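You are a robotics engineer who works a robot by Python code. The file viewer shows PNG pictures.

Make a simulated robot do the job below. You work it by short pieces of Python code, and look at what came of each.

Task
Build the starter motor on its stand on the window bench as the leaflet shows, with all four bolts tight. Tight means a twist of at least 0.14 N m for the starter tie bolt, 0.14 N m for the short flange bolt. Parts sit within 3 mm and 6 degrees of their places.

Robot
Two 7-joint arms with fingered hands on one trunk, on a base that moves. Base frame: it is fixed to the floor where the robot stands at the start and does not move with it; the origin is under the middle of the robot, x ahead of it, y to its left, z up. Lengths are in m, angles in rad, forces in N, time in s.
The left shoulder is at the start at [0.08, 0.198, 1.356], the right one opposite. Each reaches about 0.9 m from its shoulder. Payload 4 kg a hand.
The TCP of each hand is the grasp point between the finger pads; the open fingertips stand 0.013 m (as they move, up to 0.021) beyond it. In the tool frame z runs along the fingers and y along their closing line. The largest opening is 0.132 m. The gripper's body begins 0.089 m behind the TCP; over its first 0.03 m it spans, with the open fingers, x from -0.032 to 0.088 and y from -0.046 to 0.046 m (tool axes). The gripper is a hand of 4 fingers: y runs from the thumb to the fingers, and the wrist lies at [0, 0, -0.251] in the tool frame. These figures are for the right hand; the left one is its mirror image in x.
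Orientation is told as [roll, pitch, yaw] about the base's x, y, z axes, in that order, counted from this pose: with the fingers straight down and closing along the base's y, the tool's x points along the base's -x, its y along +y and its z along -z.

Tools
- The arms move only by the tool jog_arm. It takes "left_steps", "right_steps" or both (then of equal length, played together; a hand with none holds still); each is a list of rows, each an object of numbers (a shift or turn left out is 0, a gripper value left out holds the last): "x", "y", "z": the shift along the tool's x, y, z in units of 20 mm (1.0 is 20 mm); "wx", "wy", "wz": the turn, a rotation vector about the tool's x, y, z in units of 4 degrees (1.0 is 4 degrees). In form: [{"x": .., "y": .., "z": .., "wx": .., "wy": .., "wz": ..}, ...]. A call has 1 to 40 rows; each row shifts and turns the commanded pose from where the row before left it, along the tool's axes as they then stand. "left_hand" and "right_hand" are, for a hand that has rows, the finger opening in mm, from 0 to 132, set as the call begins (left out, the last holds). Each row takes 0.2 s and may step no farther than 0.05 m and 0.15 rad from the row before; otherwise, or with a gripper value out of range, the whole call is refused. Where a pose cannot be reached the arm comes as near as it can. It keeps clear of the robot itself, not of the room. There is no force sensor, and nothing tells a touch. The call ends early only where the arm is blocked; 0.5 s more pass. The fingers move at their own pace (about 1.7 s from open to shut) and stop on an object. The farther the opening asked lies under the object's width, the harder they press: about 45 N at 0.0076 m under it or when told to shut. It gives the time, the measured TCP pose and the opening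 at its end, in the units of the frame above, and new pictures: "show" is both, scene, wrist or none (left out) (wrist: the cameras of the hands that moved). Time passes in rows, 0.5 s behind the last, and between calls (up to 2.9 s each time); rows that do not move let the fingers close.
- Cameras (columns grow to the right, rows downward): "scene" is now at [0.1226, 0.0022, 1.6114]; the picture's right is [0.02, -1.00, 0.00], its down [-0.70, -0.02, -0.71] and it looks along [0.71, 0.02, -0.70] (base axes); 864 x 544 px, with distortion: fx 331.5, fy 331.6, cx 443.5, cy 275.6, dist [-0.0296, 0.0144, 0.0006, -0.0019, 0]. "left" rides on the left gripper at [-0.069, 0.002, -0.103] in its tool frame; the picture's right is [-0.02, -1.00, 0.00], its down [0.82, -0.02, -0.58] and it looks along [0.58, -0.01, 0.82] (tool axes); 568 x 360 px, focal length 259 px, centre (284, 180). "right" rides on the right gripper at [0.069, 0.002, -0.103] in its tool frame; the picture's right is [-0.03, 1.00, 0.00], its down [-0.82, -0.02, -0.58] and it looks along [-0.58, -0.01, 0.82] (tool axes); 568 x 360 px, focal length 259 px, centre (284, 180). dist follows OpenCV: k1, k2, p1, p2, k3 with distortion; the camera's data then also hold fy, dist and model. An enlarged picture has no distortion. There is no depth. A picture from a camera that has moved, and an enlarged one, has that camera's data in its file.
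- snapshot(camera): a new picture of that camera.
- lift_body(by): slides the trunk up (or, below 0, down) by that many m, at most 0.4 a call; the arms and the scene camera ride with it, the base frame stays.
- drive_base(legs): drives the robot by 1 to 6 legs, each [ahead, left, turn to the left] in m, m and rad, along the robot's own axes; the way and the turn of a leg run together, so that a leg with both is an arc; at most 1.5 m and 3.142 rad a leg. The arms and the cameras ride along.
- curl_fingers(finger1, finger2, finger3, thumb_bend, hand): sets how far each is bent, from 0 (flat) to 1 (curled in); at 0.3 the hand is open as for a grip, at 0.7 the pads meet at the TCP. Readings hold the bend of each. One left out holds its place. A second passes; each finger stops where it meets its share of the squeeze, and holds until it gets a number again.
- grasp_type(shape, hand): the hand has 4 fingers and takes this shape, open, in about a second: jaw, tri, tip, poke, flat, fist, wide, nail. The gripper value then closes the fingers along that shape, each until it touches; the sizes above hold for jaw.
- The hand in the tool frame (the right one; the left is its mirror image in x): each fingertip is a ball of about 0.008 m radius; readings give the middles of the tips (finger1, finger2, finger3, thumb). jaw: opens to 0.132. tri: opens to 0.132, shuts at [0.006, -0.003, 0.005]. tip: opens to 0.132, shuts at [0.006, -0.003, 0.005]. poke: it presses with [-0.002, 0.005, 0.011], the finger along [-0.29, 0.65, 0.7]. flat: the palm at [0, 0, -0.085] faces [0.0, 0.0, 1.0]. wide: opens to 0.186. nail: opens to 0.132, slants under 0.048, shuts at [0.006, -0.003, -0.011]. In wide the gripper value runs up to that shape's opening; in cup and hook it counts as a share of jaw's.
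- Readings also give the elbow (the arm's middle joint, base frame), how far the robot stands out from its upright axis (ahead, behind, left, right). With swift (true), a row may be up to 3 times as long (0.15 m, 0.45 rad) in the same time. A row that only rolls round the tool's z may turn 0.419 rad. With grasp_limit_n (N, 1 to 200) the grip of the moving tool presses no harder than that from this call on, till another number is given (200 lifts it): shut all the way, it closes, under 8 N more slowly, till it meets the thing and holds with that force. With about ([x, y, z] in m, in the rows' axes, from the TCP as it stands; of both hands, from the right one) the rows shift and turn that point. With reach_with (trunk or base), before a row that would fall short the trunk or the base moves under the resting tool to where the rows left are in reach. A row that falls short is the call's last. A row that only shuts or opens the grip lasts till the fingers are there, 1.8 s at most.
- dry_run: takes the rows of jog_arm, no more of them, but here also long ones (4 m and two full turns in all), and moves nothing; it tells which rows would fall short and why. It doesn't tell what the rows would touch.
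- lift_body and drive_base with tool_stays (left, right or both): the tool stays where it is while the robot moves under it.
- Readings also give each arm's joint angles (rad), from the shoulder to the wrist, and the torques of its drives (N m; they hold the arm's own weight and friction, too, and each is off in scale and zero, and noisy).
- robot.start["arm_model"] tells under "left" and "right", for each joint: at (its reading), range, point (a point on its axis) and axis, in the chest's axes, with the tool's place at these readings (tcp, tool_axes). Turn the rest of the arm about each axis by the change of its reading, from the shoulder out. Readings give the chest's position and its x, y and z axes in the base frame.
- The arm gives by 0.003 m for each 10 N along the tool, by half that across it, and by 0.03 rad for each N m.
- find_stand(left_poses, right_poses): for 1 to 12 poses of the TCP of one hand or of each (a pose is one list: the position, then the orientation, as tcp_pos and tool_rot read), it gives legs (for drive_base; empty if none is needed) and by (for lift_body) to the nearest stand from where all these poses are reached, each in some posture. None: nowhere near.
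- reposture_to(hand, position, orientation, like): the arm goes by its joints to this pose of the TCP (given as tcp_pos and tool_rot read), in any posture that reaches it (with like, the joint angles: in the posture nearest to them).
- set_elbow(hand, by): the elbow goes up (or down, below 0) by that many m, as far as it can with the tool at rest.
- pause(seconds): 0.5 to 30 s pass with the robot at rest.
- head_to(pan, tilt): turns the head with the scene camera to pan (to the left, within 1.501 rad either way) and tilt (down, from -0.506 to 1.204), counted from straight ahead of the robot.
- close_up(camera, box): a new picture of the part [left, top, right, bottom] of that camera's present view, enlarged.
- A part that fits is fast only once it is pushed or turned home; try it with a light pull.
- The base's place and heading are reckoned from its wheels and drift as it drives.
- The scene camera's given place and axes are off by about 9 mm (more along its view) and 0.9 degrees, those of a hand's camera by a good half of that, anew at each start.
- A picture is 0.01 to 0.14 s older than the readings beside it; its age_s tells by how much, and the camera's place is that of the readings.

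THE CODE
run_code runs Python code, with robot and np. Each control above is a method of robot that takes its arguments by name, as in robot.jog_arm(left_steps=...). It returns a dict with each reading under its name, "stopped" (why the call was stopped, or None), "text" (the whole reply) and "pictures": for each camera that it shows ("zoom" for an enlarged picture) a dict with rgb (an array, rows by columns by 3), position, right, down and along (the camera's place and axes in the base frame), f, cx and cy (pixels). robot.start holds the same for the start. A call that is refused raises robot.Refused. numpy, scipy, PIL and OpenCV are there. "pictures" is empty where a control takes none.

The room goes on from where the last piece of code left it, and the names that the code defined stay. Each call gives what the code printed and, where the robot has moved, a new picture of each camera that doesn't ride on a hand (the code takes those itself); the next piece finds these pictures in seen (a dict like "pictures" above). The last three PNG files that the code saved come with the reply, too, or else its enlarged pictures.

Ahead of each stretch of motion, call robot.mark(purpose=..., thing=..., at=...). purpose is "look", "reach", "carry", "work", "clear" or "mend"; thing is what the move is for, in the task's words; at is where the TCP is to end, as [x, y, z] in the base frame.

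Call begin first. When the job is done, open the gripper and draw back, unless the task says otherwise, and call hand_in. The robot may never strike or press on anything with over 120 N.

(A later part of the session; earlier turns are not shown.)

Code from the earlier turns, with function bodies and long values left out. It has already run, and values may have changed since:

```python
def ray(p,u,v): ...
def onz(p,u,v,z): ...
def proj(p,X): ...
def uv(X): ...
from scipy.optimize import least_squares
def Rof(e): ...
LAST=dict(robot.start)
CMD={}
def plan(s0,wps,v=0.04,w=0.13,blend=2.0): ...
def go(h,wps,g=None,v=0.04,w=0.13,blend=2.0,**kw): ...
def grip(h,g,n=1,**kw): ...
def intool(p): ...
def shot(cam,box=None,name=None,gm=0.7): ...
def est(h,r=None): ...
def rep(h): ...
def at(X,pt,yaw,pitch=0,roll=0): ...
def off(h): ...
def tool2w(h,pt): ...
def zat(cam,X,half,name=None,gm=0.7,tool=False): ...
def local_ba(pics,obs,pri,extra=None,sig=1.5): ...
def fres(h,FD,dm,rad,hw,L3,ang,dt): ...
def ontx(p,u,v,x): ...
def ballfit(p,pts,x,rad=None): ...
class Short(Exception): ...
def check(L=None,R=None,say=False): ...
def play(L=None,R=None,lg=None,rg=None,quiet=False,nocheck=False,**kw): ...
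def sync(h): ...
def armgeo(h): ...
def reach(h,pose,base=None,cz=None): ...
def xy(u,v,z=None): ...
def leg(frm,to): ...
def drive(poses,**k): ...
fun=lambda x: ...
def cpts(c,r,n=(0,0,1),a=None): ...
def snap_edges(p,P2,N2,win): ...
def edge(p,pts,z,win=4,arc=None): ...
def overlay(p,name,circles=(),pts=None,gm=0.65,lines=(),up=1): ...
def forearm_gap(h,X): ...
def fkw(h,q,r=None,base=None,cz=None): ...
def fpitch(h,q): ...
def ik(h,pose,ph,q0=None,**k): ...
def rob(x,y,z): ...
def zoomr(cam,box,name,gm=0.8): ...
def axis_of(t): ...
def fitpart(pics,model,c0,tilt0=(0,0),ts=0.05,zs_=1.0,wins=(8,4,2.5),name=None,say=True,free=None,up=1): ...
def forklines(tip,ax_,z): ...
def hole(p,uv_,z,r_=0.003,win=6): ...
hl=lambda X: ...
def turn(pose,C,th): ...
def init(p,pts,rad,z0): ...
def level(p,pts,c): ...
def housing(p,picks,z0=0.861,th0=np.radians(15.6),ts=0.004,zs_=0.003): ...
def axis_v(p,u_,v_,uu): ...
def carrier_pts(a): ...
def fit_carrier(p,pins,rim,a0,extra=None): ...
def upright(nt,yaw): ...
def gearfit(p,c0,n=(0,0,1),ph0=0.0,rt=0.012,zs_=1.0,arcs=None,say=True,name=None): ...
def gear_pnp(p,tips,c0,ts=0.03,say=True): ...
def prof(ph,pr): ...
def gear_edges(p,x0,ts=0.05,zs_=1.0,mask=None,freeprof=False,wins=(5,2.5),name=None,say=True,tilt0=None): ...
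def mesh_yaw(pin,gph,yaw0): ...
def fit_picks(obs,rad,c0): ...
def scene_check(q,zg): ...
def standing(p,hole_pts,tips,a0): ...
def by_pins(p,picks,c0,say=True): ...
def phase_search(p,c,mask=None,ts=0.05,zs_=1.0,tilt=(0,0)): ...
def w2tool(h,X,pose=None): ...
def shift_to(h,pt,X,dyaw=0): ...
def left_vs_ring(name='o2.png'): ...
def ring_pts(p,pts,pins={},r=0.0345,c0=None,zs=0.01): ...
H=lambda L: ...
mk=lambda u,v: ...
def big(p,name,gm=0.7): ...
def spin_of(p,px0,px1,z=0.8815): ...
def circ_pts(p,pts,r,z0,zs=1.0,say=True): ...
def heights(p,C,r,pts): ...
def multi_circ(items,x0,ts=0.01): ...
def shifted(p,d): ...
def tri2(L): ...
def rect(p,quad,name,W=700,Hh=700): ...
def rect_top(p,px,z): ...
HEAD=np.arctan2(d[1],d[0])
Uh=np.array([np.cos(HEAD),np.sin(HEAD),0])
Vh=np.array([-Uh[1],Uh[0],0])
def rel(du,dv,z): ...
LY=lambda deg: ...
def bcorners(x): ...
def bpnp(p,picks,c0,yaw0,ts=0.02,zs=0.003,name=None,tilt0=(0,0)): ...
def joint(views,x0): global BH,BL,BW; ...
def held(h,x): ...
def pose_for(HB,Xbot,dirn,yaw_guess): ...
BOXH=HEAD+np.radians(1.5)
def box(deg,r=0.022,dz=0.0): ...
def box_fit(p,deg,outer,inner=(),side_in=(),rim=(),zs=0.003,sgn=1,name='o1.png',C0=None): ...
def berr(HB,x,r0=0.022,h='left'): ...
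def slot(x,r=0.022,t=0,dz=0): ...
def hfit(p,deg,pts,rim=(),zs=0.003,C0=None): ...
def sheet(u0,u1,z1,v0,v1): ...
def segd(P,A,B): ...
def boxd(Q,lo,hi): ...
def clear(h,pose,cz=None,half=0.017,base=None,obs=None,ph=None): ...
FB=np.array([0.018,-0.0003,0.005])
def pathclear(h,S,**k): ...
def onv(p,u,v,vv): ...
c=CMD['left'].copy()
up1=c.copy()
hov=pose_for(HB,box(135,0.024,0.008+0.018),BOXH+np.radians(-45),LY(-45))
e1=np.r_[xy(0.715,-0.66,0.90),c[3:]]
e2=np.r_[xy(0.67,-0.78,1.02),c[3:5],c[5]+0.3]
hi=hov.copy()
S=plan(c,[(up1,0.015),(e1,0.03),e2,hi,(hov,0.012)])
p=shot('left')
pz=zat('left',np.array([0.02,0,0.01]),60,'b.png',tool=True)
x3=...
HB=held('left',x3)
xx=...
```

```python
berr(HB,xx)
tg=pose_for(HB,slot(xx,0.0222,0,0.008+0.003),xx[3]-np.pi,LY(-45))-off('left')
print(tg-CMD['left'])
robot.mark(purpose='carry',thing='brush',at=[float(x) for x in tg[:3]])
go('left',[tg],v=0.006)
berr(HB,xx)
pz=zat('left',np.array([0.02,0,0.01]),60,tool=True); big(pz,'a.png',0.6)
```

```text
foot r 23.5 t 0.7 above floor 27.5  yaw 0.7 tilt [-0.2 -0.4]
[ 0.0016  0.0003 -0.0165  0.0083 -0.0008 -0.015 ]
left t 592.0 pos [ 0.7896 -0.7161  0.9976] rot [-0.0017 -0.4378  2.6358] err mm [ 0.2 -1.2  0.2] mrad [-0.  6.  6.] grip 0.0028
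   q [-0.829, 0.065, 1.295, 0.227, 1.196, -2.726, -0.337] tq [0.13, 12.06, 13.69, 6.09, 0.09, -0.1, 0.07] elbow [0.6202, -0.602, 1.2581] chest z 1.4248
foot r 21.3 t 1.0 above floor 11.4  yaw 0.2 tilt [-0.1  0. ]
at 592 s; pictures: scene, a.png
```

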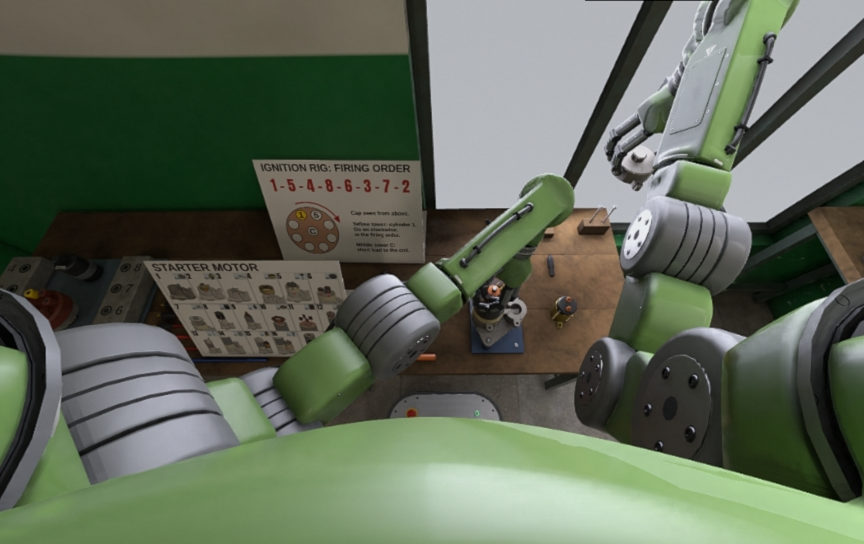

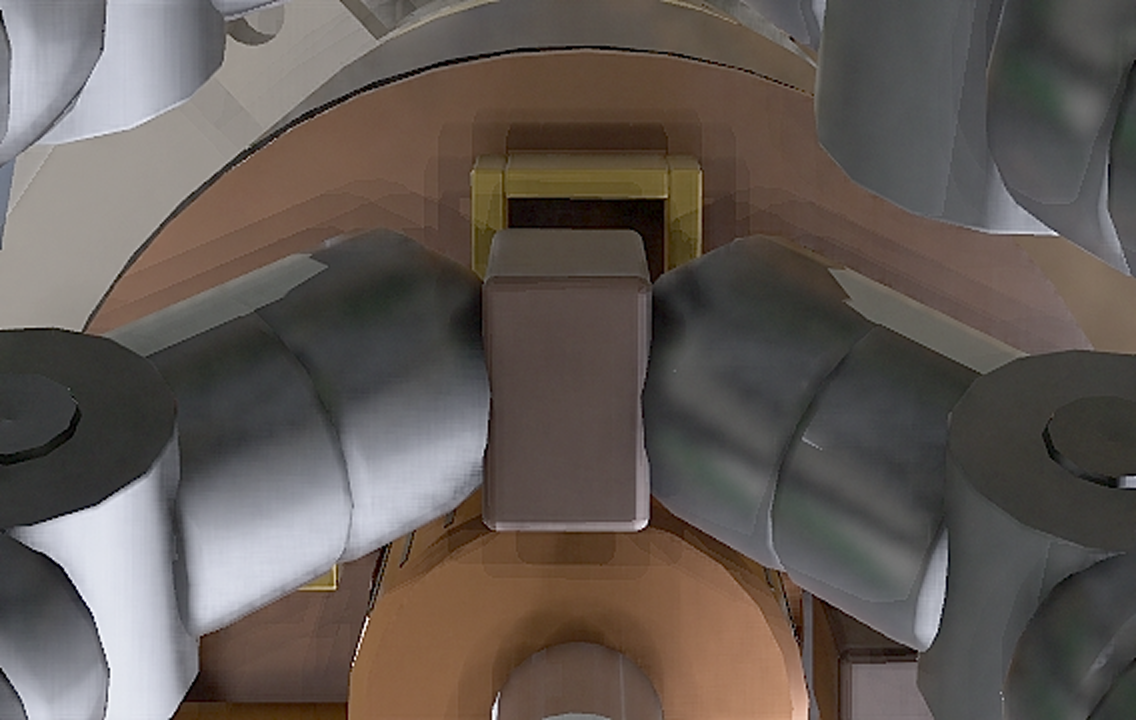

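```python
xx=hfit(pz,135,[((472,168),31.5,7),((702,170),31.5,-7),((507,197),29.5,5),((666,199),29.5,-5)],rim=[(100,306),(170,214),(280,128),(440,64),(590,47),(700,60),(800,91),(1060,290)])
r_,t_,h_,dy=berr(HB,xx)
tg=shift_to('left',HB['bot'],slot(xx,0.0219,0.0001,0.008+0.0015))
print(tg-CMD['left'])
go('left',[tg],v=0.004,blend=1)
berr(HB,xx)
pz=zat('left',np.array([0.02,0,0.01]),60,tool=True); big(pz,'a.png',0.6)
```

```text
holder [ 0.8218 -0.7322  0.9586] dir 1.26 [-0.1 -0.1 -0.2  0.   0.1 -0.2  0.   0.2 -0.2  0.1  0.2  0.1  0.1 -0.  -0.1  0.1 -0.1 -0.1]
foot r 21.2 t 1.0 above floor 10.8  yaw 0.1 tilt [-0.1  0. ]
[-0.0001  0.0011 -0.0013  0.      0.      0.    ]
left t 593.0 pos [ 0.7888 -0.7146  0.9963] rot [ 0.0002 -0.4373  2.6353] err mm [-0.5 -0.8  0.1] mrad [2. 6. 6.] grip 0.0028
   q [-0.826, 0.058, 1.295, 0.234, 1.194, -2.723, -0.342] tq [0.22, 13.06, 13.45, 6.36, 0.05, 0.05, 0.0] elbow [0.6199, -0.605, 1.2555] chest z 1.4248
foot r 22.6 t 0.1 above floor 9.5  yaw 0.2 tilt [-0.1  0.1]
at 593 s; pictures: scene, a.png
```

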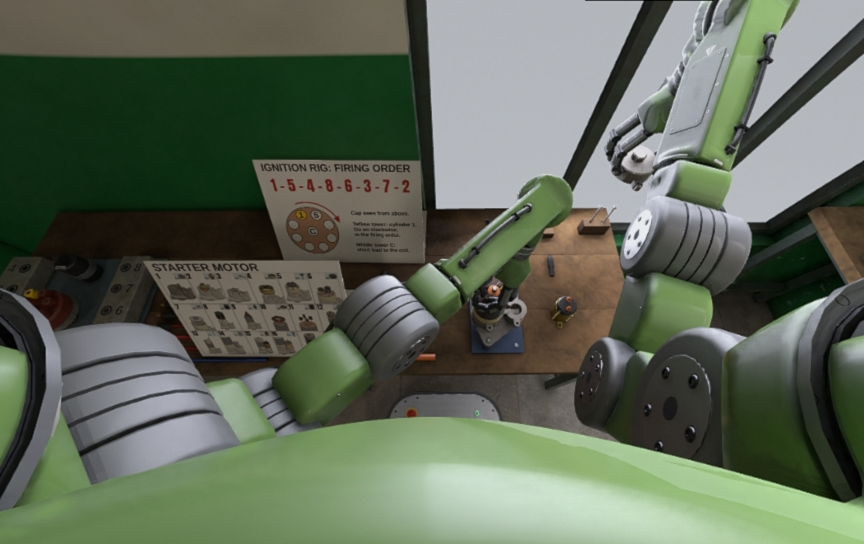

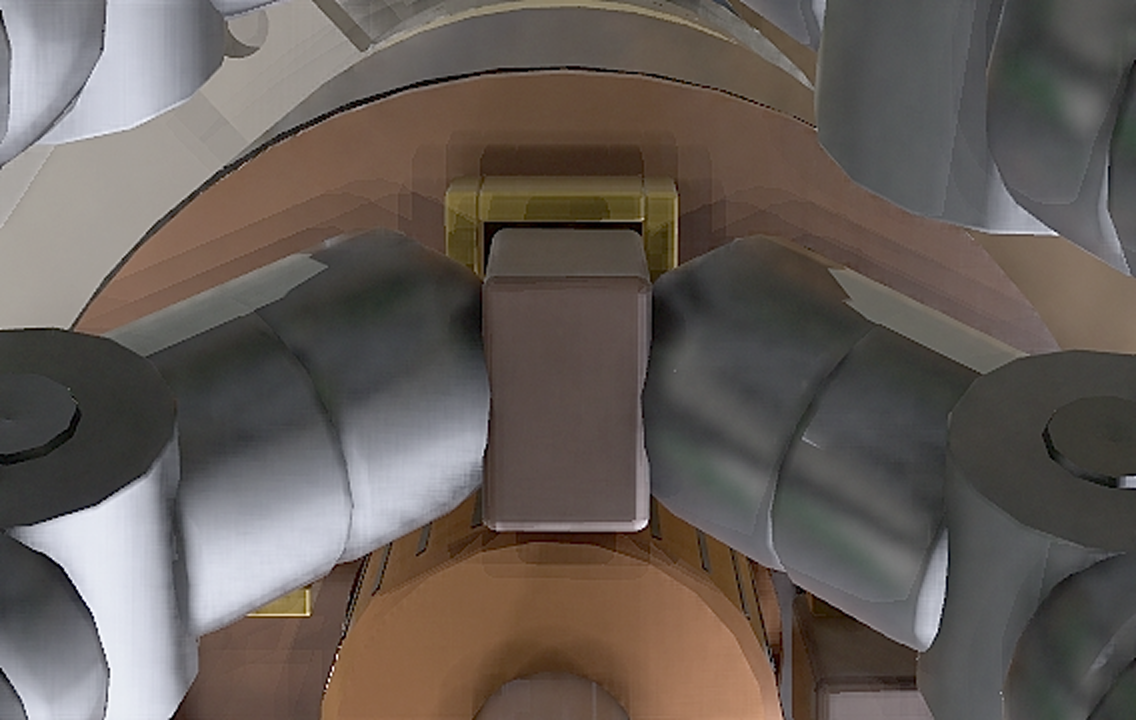

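```python
xx=hfit(pz,135,[((445,191),31.5,7),((679,193),31.5,-7),((483,221),29.5,5),((643,222),29.5,-5)],rim=[(90,305),(160,224),(270,141),(420,83),(570,69),(700,84),(800,120),(1030,300)])
r_,t_,h_,dy=berr(HB,xx)
tg=shift_to('left',HB['bot'],slot(xx,0.0222,0.0,0.0038))
print(tg-CMD['left'])
go('left',[tg],v=0.002,blend=1)
berr(HB,xx)
pz=zat('left',np.array([0.02,0,0.01]),60,tool=True); big(pz,'a.png',0.6)
```

```text
holder [ 0.8215 -0.7326  0.9585] dir 1.31 [-0.1  0.1 -0.2 -0.   0.  -0.2  0.   0.1 -0.2 -0.   0.2  0.2  0.   0.1 -0.1 -0.  -0.1 -0.1]
foot r 22.5 t -0.4 above floor 9.6  yaw 0.1 tilt [-0.1  0.1]
[ 0.     -0.0005 -0.0058  0.      0.      0.    ]
left t 594.2 pos [ 0.7891 -0.7139  0.9906] rot [-0.0006 -0.4375  2.6346] err mm [-0.2  0.4  0.3] mrad [1. 6. 5.] grip 0.0028
   q [-0.826, 0.058, 1.271, 0.253, 1.18, -2.71, -0.356] tq [0.46, 12.08, 13.61, 5.92, 0.06, -0.07, 0.08] elbow [0.6227, -0.6047, 1.2525] chest z 1.4248
foot r 22.6 t -1.2 above floor 3.9  yaw 0.1 tilt [-0.1  0.1]
at 594 s; pictures: scene, a.png
```

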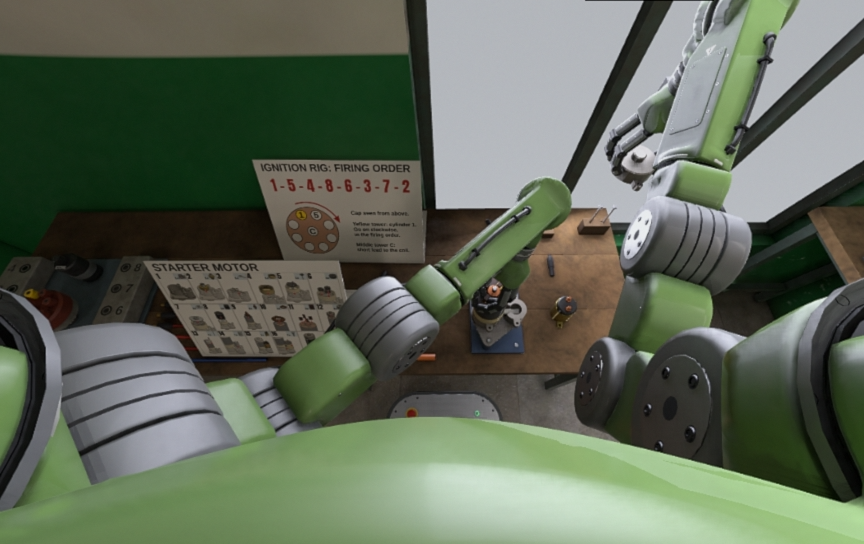

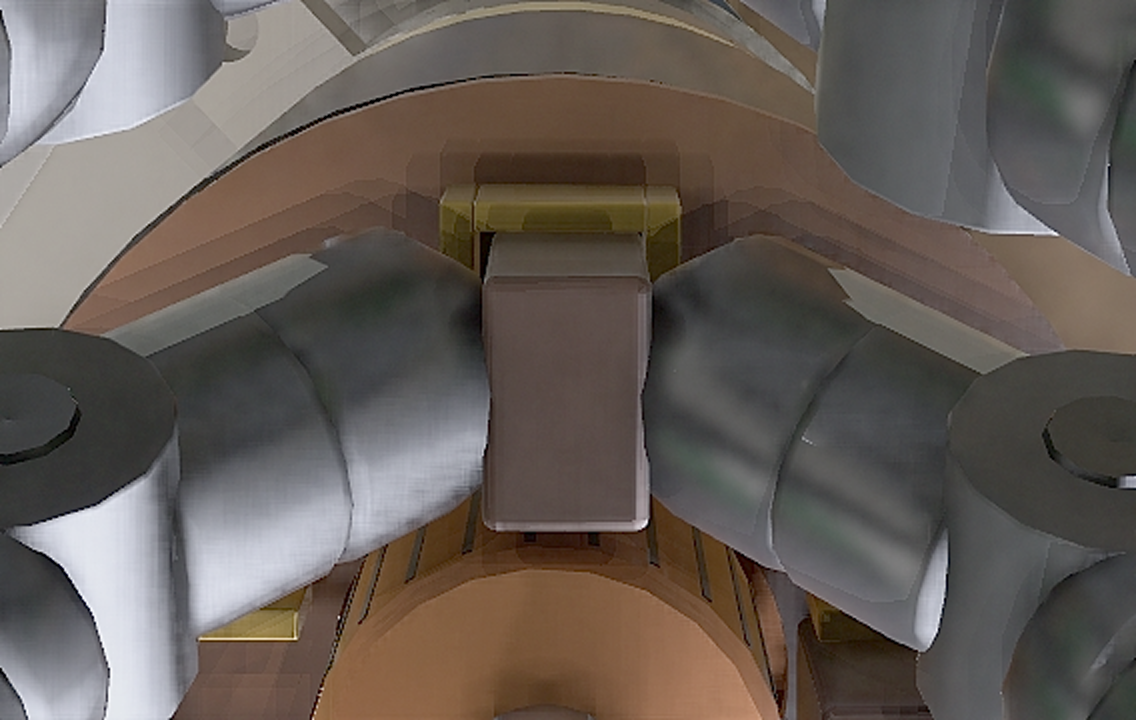

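```python
robot.mark(purpose='clear',thing='brush',at=[float(x) for x in est('left')[:3]])
grip('left',16,n=2)
pz=zat('left',np.array([0.02,0,0.01]),60,tool=True); big(pz,'a.png',0.6)
```

```text
left t 595.5 pos [ 0.7892 -0.7139  0.9906] rot [-0.0006 -0.4375  2.6346] err mm [-0.1  0.4  0.3] mrad [1. 6. 5.] grip 0.0161
   q [-0.826, 0.058, 1.271, 0.253, 1.18, -2.71, -0.356] tq [0.49, 12.53, 13.31, 5.59, 0.05, -0.04, 0.03] elbow [0.6227, -0.6047, 1.2525] chest z 1.4248
at 596 s; pictures: scene, a.png
```

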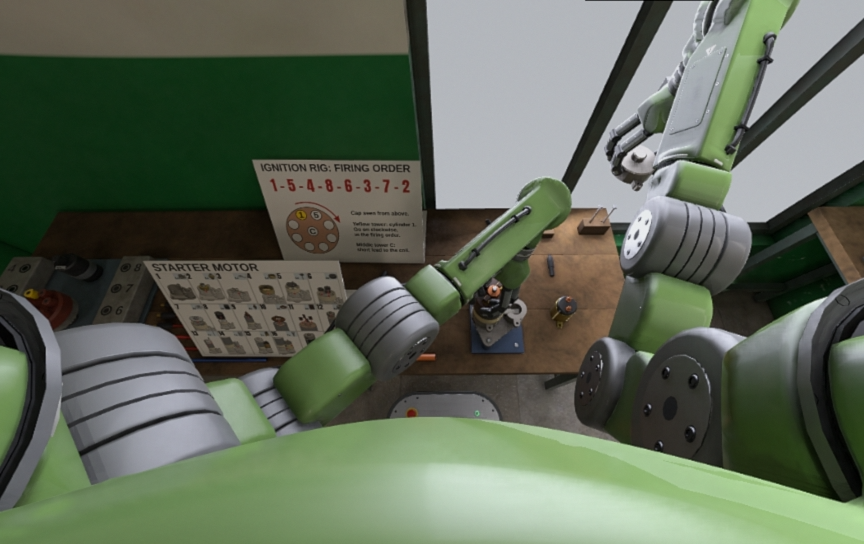

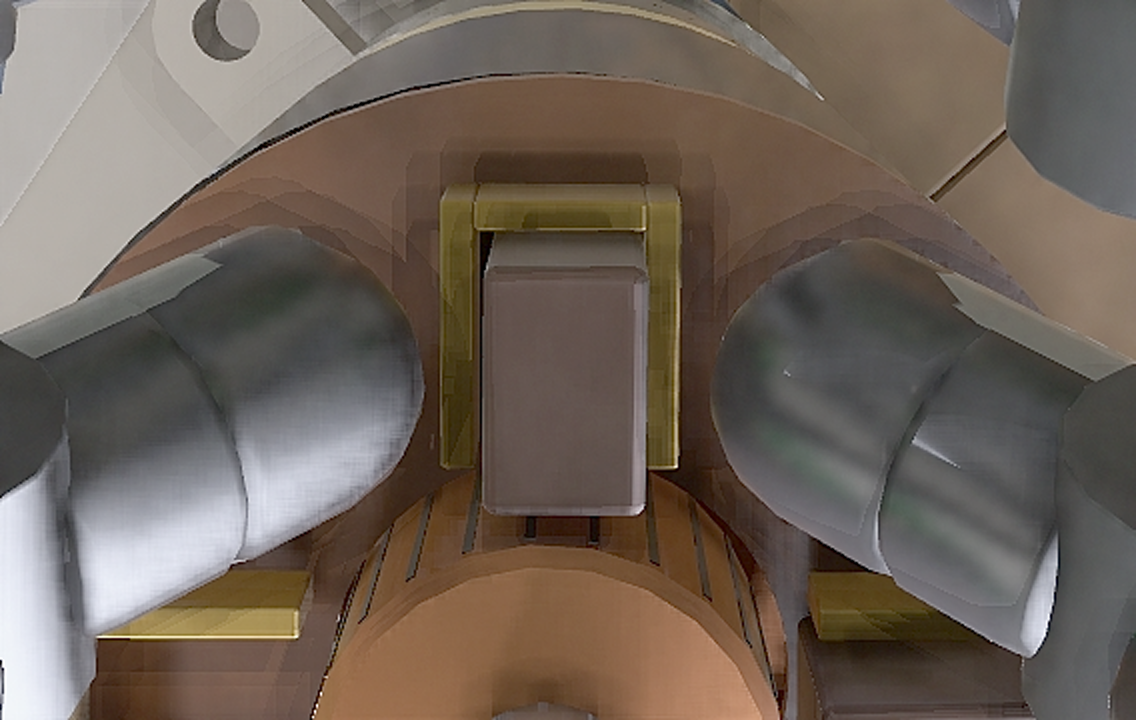

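```python
B4=xy(0.724,-0.452,0.7727); PL=xy(0.7395,-0.504,0.791)
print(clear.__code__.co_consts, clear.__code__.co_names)
for nm,X,hf in (('B4',B4,0.016),('PL',PL,0.026)):
  for fac in (-10,10):
    for pit in (-14,-19,-24):
        for ro in (-12,0,12):
            P=at(X,FB,LY(fac),np.radians(pit),np.radians(ro))
            print(nm,fac,pit,ro,np.round(uv(P[:2]-0.25*Rof(P[3:])[:2,2]),3),clear('left',P,half=hf))
```

```text
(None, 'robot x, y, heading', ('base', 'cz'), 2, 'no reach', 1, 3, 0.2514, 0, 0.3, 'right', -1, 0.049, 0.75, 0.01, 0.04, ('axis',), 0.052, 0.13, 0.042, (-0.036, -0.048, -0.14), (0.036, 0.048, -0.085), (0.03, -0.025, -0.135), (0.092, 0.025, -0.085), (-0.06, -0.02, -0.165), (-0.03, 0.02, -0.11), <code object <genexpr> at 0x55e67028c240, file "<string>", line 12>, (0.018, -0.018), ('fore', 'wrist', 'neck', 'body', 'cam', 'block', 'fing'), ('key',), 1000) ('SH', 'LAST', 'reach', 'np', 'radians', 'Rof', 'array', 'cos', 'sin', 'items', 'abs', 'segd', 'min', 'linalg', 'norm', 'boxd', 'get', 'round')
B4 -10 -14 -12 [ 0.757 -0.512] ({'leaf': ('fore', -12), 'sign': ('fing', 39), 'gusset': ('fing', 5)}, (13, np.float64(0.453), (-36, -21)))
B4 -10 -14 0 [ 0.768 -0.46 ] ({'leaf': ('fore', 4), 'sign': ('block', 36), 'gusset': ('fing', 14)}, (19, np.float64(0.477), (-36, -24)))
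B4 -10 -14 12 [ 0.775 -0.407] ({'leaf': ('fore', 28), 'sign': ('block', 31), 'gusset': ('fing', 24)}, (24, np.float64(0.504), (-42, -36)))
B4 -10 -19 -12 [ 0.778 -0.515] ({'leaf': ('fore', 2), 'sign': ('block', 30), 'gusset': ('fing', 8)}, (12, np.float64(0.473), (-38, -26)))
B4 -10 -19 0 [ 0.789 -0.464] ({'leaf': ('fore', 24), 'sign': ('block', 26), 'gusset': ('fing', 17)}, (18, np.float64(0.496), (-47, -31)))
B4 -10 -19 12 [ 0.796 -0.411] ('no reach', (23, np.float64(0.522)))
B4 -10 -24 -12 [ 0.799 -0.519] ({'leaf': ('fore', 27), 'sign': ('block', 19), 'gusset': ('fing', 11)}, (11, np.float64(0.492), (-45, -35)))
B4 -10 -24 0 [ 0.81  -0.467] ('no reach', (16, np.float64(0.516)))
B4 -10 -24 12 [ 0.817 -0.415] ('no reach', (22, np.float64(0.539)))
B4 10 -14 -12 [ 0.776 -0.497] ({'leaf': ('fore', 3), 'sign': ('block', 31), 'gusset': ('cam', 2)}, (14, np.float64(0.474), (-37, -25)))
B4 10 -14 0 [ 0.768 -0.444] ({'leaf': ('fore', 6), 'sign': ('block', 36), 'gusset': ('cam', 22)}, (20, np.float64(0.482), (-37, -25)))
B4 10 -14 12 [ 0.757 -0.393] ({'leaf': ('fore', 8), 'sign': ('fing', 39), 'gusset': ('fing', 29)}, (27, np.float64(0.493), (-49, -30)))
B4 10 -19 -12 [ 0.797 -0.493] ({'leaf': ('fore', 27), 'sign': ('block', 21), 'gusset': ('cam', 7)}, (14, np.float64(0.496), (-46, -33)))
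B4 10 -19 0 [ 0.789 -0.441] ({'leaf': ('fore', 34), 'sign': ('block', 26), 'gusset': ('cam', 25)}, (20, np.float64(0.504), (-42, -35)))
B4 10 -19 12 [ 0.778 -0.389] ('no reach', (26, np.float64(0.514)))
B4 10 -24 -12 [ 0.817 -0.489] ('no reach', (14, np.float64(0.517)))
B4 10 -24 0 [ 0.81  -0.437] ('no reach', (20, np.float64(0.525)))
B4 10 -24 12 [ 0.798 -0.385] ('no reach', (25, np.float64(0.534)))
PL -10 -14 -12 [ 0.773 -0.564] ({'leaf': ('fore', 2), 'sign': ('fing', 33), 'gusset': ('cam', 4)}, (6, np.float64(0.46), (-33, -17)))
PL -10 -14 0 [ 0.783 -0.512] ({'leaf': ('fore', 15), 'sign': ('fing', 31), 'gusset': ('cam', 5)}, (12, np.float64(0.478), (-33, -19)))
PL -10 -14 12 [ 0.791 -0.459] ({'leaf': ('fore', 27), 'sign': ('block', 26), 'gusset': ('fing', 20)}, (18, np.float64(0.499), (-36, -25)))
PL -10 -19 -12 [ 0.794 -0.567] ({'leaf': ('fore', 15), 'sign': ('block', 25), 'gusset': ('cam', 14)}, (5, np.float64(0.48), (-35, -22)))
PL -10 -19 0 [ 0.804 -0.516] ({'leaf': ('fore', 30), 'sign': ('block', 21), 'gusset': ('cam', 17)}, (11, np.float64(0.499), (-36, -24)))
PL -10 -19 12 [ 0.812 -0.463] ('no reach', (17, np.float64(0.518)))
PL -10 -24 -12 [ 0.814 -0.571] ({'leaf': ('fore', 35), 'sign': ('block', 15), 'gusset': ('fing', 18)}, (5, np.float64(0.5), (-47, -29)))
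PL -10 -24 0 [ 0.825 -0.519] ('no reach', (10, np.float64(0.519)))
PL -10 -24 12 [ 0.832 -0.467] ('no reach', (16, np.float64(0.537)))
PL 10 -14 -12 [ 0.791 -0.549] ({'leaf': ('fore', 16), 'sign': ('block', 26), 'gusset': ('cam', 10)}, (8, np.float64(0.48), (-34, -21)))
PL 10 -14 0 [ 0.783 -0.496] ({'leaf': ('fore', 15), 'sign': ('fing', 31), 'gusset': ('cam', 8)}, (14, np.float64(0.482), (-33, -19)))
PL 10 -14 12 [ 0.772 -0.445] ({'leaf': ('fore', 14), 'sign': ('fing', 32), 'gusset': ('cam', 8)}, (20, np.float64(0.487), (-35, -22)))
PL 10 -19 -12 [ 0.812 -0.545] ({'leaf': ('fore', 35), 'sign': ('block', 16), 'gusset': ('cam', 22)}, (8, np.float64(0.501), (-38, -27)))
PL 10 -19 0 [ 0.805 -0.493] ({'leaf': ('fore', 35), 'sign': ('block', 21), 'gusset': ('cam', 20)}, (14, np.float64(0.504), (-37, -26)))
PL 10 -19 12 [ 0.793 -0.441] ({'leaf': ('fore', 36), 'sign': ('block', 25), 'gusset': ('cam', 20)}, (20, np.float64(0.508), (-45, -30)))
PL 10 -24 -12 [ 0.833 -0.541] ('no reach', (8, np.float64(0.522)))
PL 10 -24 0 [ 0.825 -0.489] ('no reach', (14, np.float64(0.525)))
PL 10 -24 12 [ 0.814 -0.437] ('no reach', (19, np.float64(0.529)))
at 596 s; pictures: none, as the robot has not moved
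```

```python
c=CMD['left'].copy()
up1=c.copy(); up1[2]+=0.028
hv=at(xy(0.738,-0.48,0.845),FB,LY(10),np.radians(-19),0)
e1=np.r_[xy(0.70,-0.72,1.0),0,np.radians(-19),LY(-5)]
e2=np.r_[xy(0.73,-0.52,0.93),0,np.radians(-19),LY(10)]
w0=up1.copy(); w0[:3]+=np.r_[0.04*Vh[:2],0.004]
S=plan(c,[(up1,0.014),w0,e1,e2,(hv,0.025)])
print(len(S),pathclear('left',S,half=0.03)); print(check(L=S))
```

```text
20 {'leaf': ('cam', 17, 15), 'sign': ('block', 48, 19), 'gusset': ('cam', 36, 19)}
True
at 596 s; pictures: scene
```

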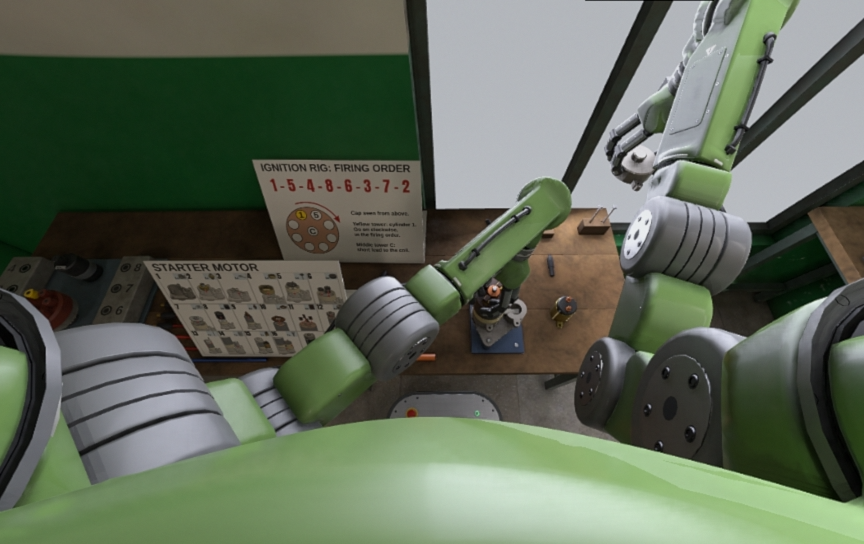

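```python
robot.mark(purpose='clear',thing='brush',at=[float(x) for x in up1[:3]])
go('left',[up1],v=0.014,blend=1,quiet=True)
e1=np.r_[xy(0.72,-0.71,1.0),0,np.radians(-19),LY(-5)]
e2=np.r_[xy(0.75,-0.52,0.93),0,np.radians(-19),LY(10)]
S=plan(CMD['left'],[w0,e1,e2,(hv,0.025)])
pc=pathclear('left',S,half=0.03); print(len(S),pc)
assert min(v[1] for k,v in pc.items() if k!='noreach')>20
robot.mark(purpose='reach',thing='brush',at=[float(x) for x in hv[:3]])
play(L=S,lg=42)
p=shot('left'); big(p,'a.png')
```

```text
18 {'leaf': ('cam', 32, 13), 'sign': ('block', 48, 17), 'gusset': ('cam', 36, 17)}
left t 601.5 pos [ 0.8271 -0.273   0.8542] rot [ 0.0029 -0.3282 -2.6994] err mm [ 1.4 -0.7 -1.3] mrad [ 3.  3. -6.] grip 0.042
   q [0.291, 0.374, 0.525, 0.482, 0.689, -2.108, -0.963] tq [0.44, 14.03, 12.44, 5.53, -0.01, -0.17, 0.02] elbow [0.6484, -0.3934, 1.1839] chest z 1.4189
at 602 s; pictures: scene, a.png
```

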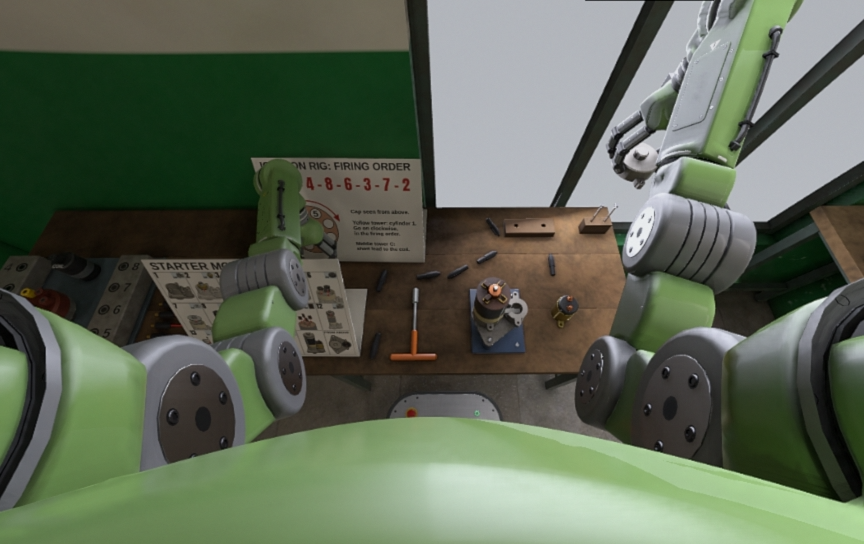

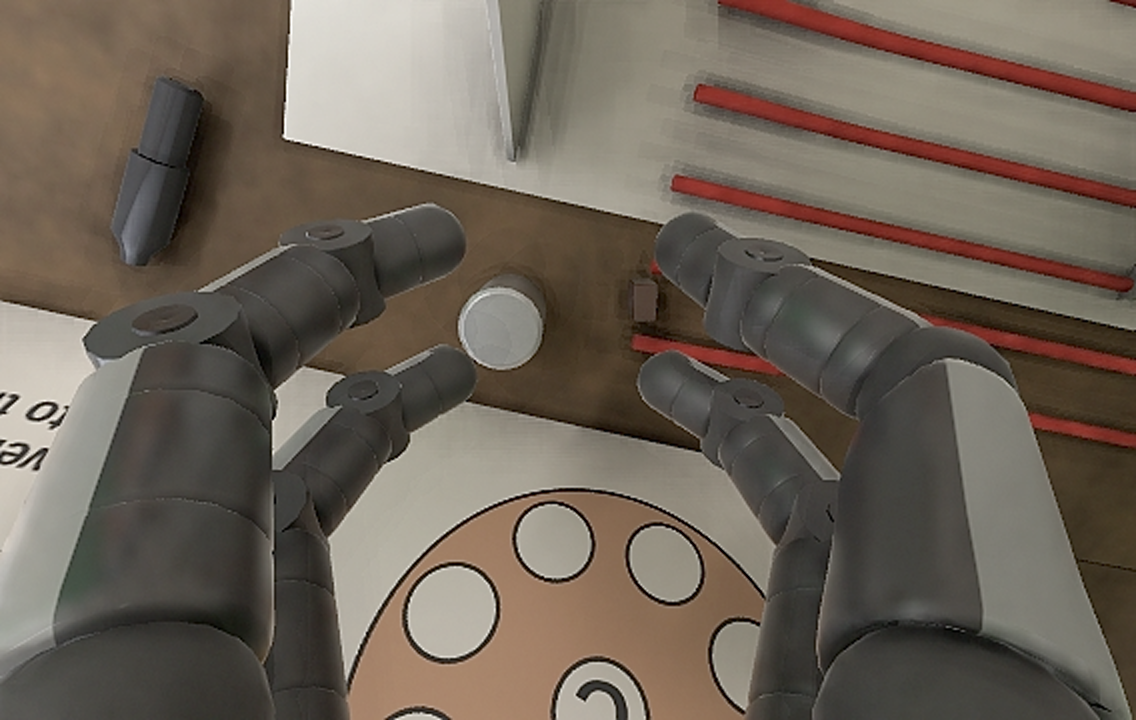

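```python
p1=shot('left',[295,133,350,168]); big(p1,'a.png',0.55)
p2=shot('left',[205,130,295,187]); big(p2,'b.png',0.7)
p3=zat('left',np.array([-0.018,0.04,-0.015]),130,tool=True); 
```

```text
at 602 s; pictures: a.png, b.png
```

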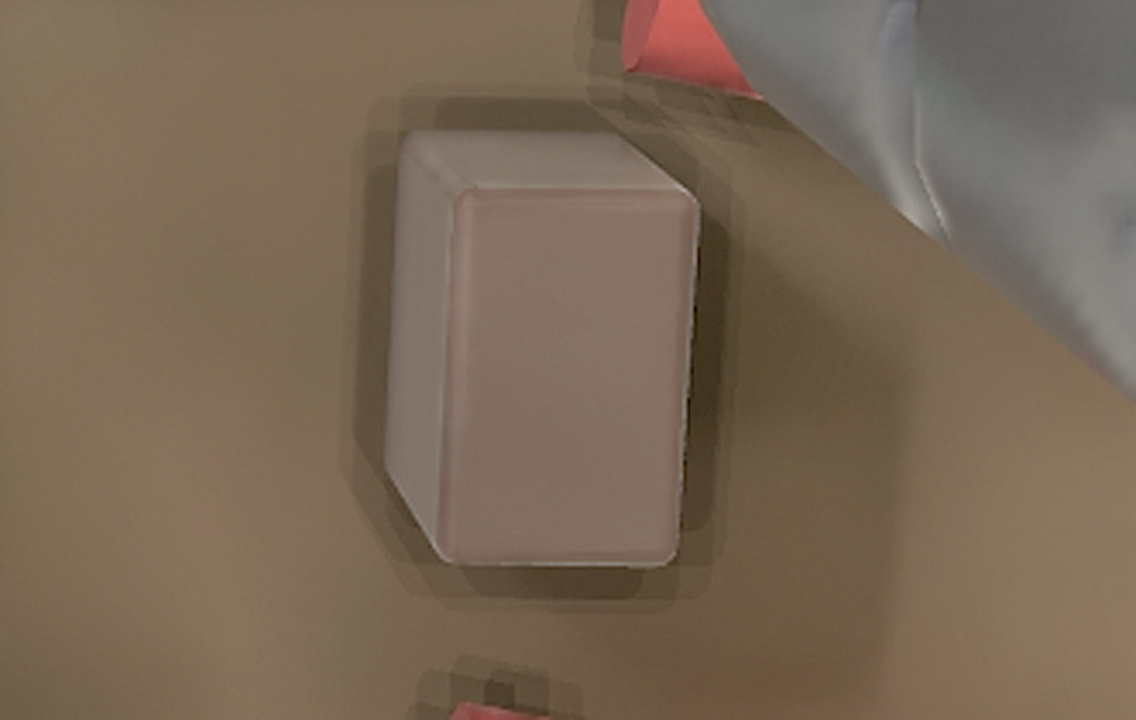

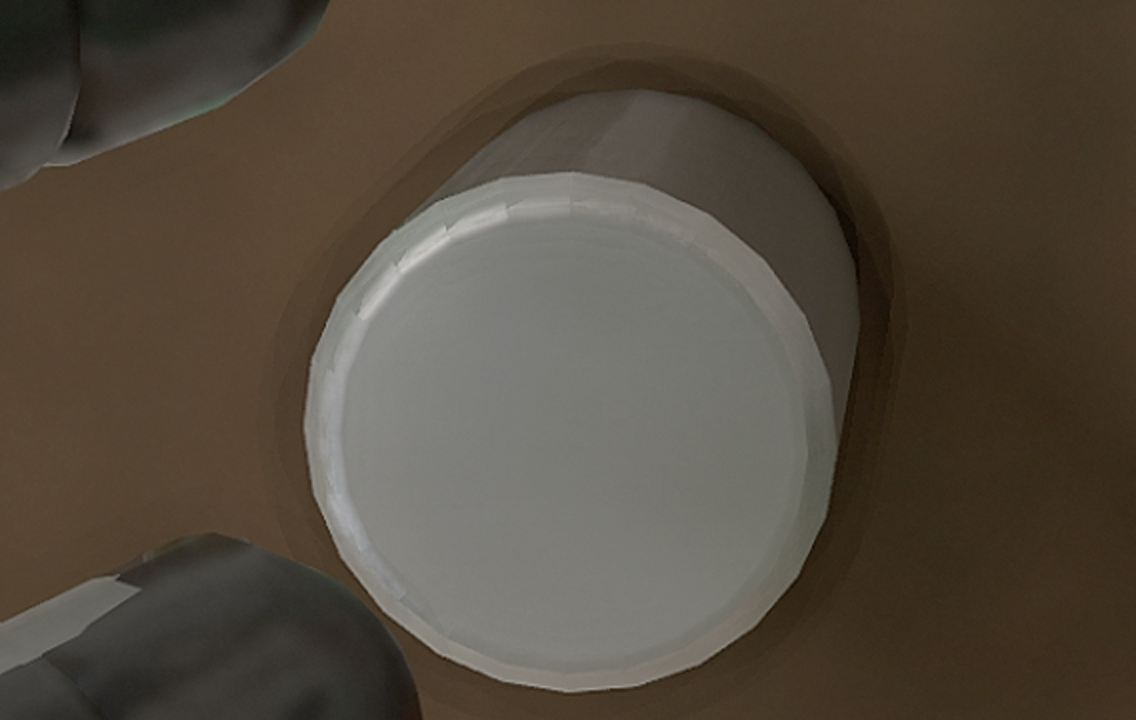

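```python
x4=bpnp(p1,dict(zip([0,1,2,3,4,5,7],H([(455,188),(701,190),(675,569),(438,567),(400,130),(622,132),(385,472)]))),xy(0.724,-0.452,0.7765),HEAD+np.radians(10),ts=0.002,zs=0.001,name='o1.png')
print(uv(x4[:2]))
top=H([(304,425),(335,300),(410,220),(570,172),(700,208),(800,315),(836,460),(795,580),(700,662),(570,692),(440,657),(340,550)])
bot=H([(560,101),(640,90),(720,106),(800,160),(850,240)])
def f(x):
    return np.r_[[np.linalg.norm(onz(p2,*q,x[3])[:2]-x[:2])-x[2] for q in top],[np.linalg.norm(onz(p2,*q,0.7595)[:2]-x[:2])-x[2] for q in bot]]*1000
s=least_squares(f,np.r_[xy(0.7395,-0.504),0.014,0.797],x_scale=0.001); print(s.x,uv(s.x[:2]),np.round(s.fun,2)); PLx=s.x
# finger joints in the tool frame
pt=intool(p)
def onx(p,q,x):
    o,d=ray(p,*q); return o+d*(x-o[0])/d[0]
for nm,q,x in (('near distal',(322,233),-0.028),('near mid',(163,319),-0.031),('near distal R',(763,253),-0.028),('far distal',(362,388),0.008),('far distal R',(750,399),0.008),('disc edge',(278,240),-0.027),('disc edge',(370,230),-0.027),('mid edge',(83,340),-0.03),('mid edge',(243,310),-0.03)):
    print(nm,np.round(onx(pt,H([q])[0],x)*1000,1))
print(LAST['left_fingertips'],LAST['left_bend'])
for q in [(632,342),(655,268),(673,183)]: print(uv(onz(p,*H([q])[0],0.763)[:2]))
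print('gusset tip',uv(onz(p,*H([(513,160)])[0],0.762)[:2]))
```

```text
brush [ 0.8197 -0.2411  0.7766] tilt [ 0.1 -0. ] dir 10.5 res [-0.5  2.7  1.   2.9  2.9 -1.8 -0.7 -1.9 -2.2 -0.7  1.3 -0.5 -2.1 -0.9]
[ 0.7255 -0.4514]
[ 0.8481 -0.2851  0.0144  0.796 ] [ 0.7411 -0.5014] [ 0.03  0.1   0.02  0.07  0.1  -0.19 -0.03 -0.02 -0.1  -0.    0.14 -0.12 -0.14 -0.16 -0.02  0.1   0.21]
near distal [-28.   40.4 -15. ]
near mid [-31.   44.6 -48.8]
near distal R [-28.  -33.8 -19. ]
far distal [  8.   41.9 -12. ]
far distal R [  8.  -41.6 -13.2]
disc edge [-27.   47.7 -16.1]
disc edge [-27.   33.9 -10.6]
mid edge [-30.   51.7 -51.9]
mid edge [-30.   38.1 -44.7]
[[-0.0182, 0.0284, 0.0052], [0.0179, 0.029, 0.0049], [0.018, -0.0295, 0.0053], [-0.0175, -0.0284, 0.005]] [0.57, 0.57, 0.57, 0.57]
[ 0.7441 -0.4504]
[ 0.713  -0.4485]
[ 0.6809 -0.4495]
gusset tip [ 0.6847 -0.5099]
at 602 s; pictures: o1.png
```

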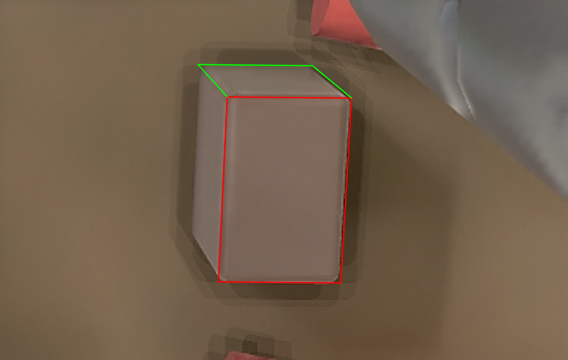

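```python
def tri_pair(pt,qn,qf):
    f=lambda x:np.r_[proj(pt,np.array(x))-H([qn])[0],proj(pt,np.array(x)+[0.036,0,0])-H([qf])[0]]
    s=least_squares(f,[-0.027,0.04,-0.012],x_scale=0.001); return np.round(s.x*1000,1),np.round(s.fun,1)
print(tri_pair(pt,(322,233),(362,388)),tri_pair(pt,(763,253),(750,399)))
print('op16',tri_pair(pt,(390,232),(415,387)),tri_pair(pt,(703,248),(690,391)))
for x in (-0.026,-0.028,-0.03): print(x,np.round(onx(pt,H([(230,310)])[0],x)*1000,1),np.round(onx(pt,H([(163,319)])[0],x)*1000,1))
pz=zat('scene',tool2w('right',[0,0,-0.04]),55); big(pz,'a.png')
```

```text
(array([-25.5,  43.4,  -8.9]), array([-0.,  0.,  0., -0.])) (array([-20.3, -43.2,  -2.5]), array([ 5.7,  1.6, -6.9, -1.9]))
op16 (array([-25.7,  31.4,  -8.3]), array([-0.7,  0.1,  0.8, -0.2])) (array([-21.1, -30.1,  -1.6]), array([ 3.3,  0.6, -3.9, -0.8]))
-0.026 [-26.   44.5 -38. ] [-26.   51.8 -40.7]
-0.028 [-28.   42.1 -41.4] [-28.   49.  -43.9]
-0.03 [-30.   39.6 -44.8] [-30.   46.1 -47.2]
at 602 s; pictures: a.png
```

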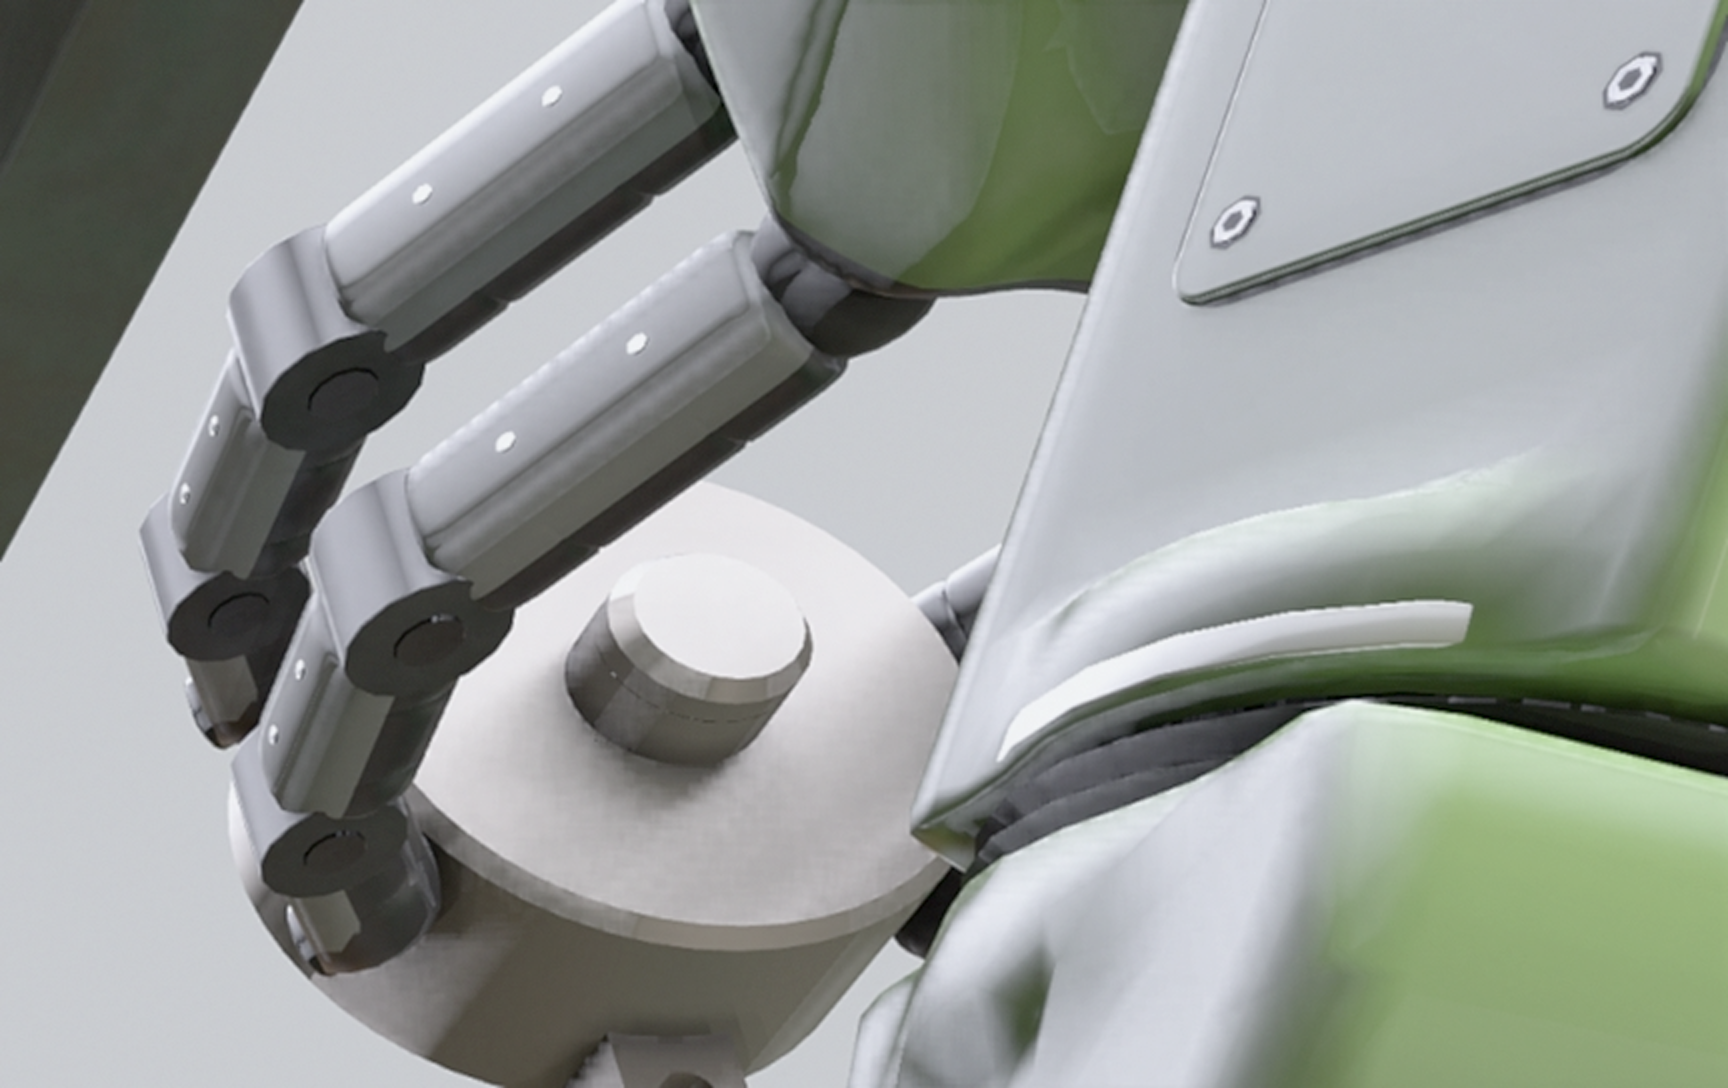

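```python
def fing_pts(ytip,side=1,x=0.018):
    d=ytip-0.0155
    J=np.array([[x,side*ytip,0.005],[x,side*(0.0314+0.89*d),-0.0083],[x,side*(0.0445+0.54*d),-0.038]]); rad=[0.008,0.0088,0.0105]
    s=np.linspace(0,1,15)[:,None]
    return np.r_[J[0]+(J[1]-J[0])*s,J[1]+(J[2]-J[1])*s],np.r_[rad[0]+(rad[1]-rad[0])*s[:,0],rad[1]+(rad[2]-rad[1])*s[:,0]]
def d_cyl(P,C,r,ztop):
    a=np.linalg.norm(P[:,:2]-C[:2],axis=1)-r; b=P[:,2]-ztop
    return np.where((a>0)&(b>0),np.hypot(a,b),np.maximum(a,b))
def plclear(pose,ytip):
    P,r=fing_pts(ytip); W=pose[:3]+P@Rof(pose[3:]).T
    return round(1000*np.min(d_cyl(W,PLx,0.0144,0.7965)-r),1)
X4=x4[:3]+[0,0,-0.0033]
for dyaw in (0,-5):
  for pit in (-15,-17,-19):
    for ro in (6,9,12):
        P=at(X4,FB+[0,0.003,0],LY(10.5+dyaw),np.radians(pit),np.radians(ro))
        print(dyaw,pit,ro,plclear(P,0.015),clear('left',P,half=0.016))
```

```text
0 -15 6 -1.5 ({'leaf': ('fore', 8), 'sign': ('block', 36), 'gusset': ('fing', 30)}, (24, np.float64(0.494), (-37, -26)))
0 -15 9 0.4 ({'leaf': ('fore', 9), 'sign': ('block', 37), 'gusset': ('fing', 31)}, (25, np.float64(0.497), (-49, -28)))
0 -15 12 2.2 ({'leaf': ('fore', 10), 'sign': ('block', 37), 'gusset': ('fing', 33)}, (27, np.float64(0.499), (-47, -30)))
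0 -17 6 -1.5 ({'leaf': ('fore', 18), 'sign': ('block', 31), 'gusset': ('fing', 31)}, (24, np.float64(0.502), (-47, -30)))
0 -17 9 0.4 ({'leaf': ('fore', 20), 'sign': ('block', 32), 'gusset': ('fing', 33)}, (25, np.float64(0.505), (-44, -32)))
0 -17 12 2.2 ({'leaf': ('fore', 28), 'sign': ('block', 33), 'gusset': ('fing', 34)}, (27, np.float64(0.508), (-39, -38)))
0 -19 6 -1.5 ('no reach', (23, np.float64(0.511)))
0 -19 9 0.4 ('no reach', (25, np.float64(0.513)))
0 -19 12 2.2 ('no reach', (26, np.float64(0.516)))
-5 -15 6 -1.9 ({'leaf': ('fore', 11), 'sign': ('block', 35), 'gusset': ('fing', 29)}, (23, np.float64(0.495), (-38, -27)))
-5 -15 9 -0.0 ({'leaf': ('fore', 13), 'sign': ('block', 36), 'gusset': ('fing', 31)}, (25, np.float64(0.499), (-48, -29)))
-5 -15 12 1.7 ({'leaf': ('fore', 14), 'sign': ('block', 36), 'gusset': ('fing', 32)}, (26, np.float64(0.503), (-45, -31)))
-5 -17 6 -2.1 ({'leaf': ('fore', 22), 'sign': ('block', 31), 'gusset': ('fing', 30)}, (23, np.float64(0.504), (-46, -31)))
-5 -17 9 -0.2 ({'leaf': ('fore', 26), 'sign': ('block', 32), 'gusset': ('fing', 32)}, (24, np.float64(0.507), (-42, -34)))
-5 -17 12 1.5 ('no reach', (26, np.float64(0.511)))
-5 -19 6 -2.3 ('no reach', (23, np.float64(0.512)))
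-5 -19 9 -0.4 ('no reach', (24, np.float64(0.515)))
-5 -19 12 1.3 ('no reach', (26, np.float64(0.519)))
at 602 s; pictures: none, as the robot has not moved
```

```python
sc=shot('scene',[330,240,480,380]); big(sc,'a.png')
print(sc['rgb'].shape)
```

```text
(544, 864, 3)
at 602 s; pictures: a.png
```

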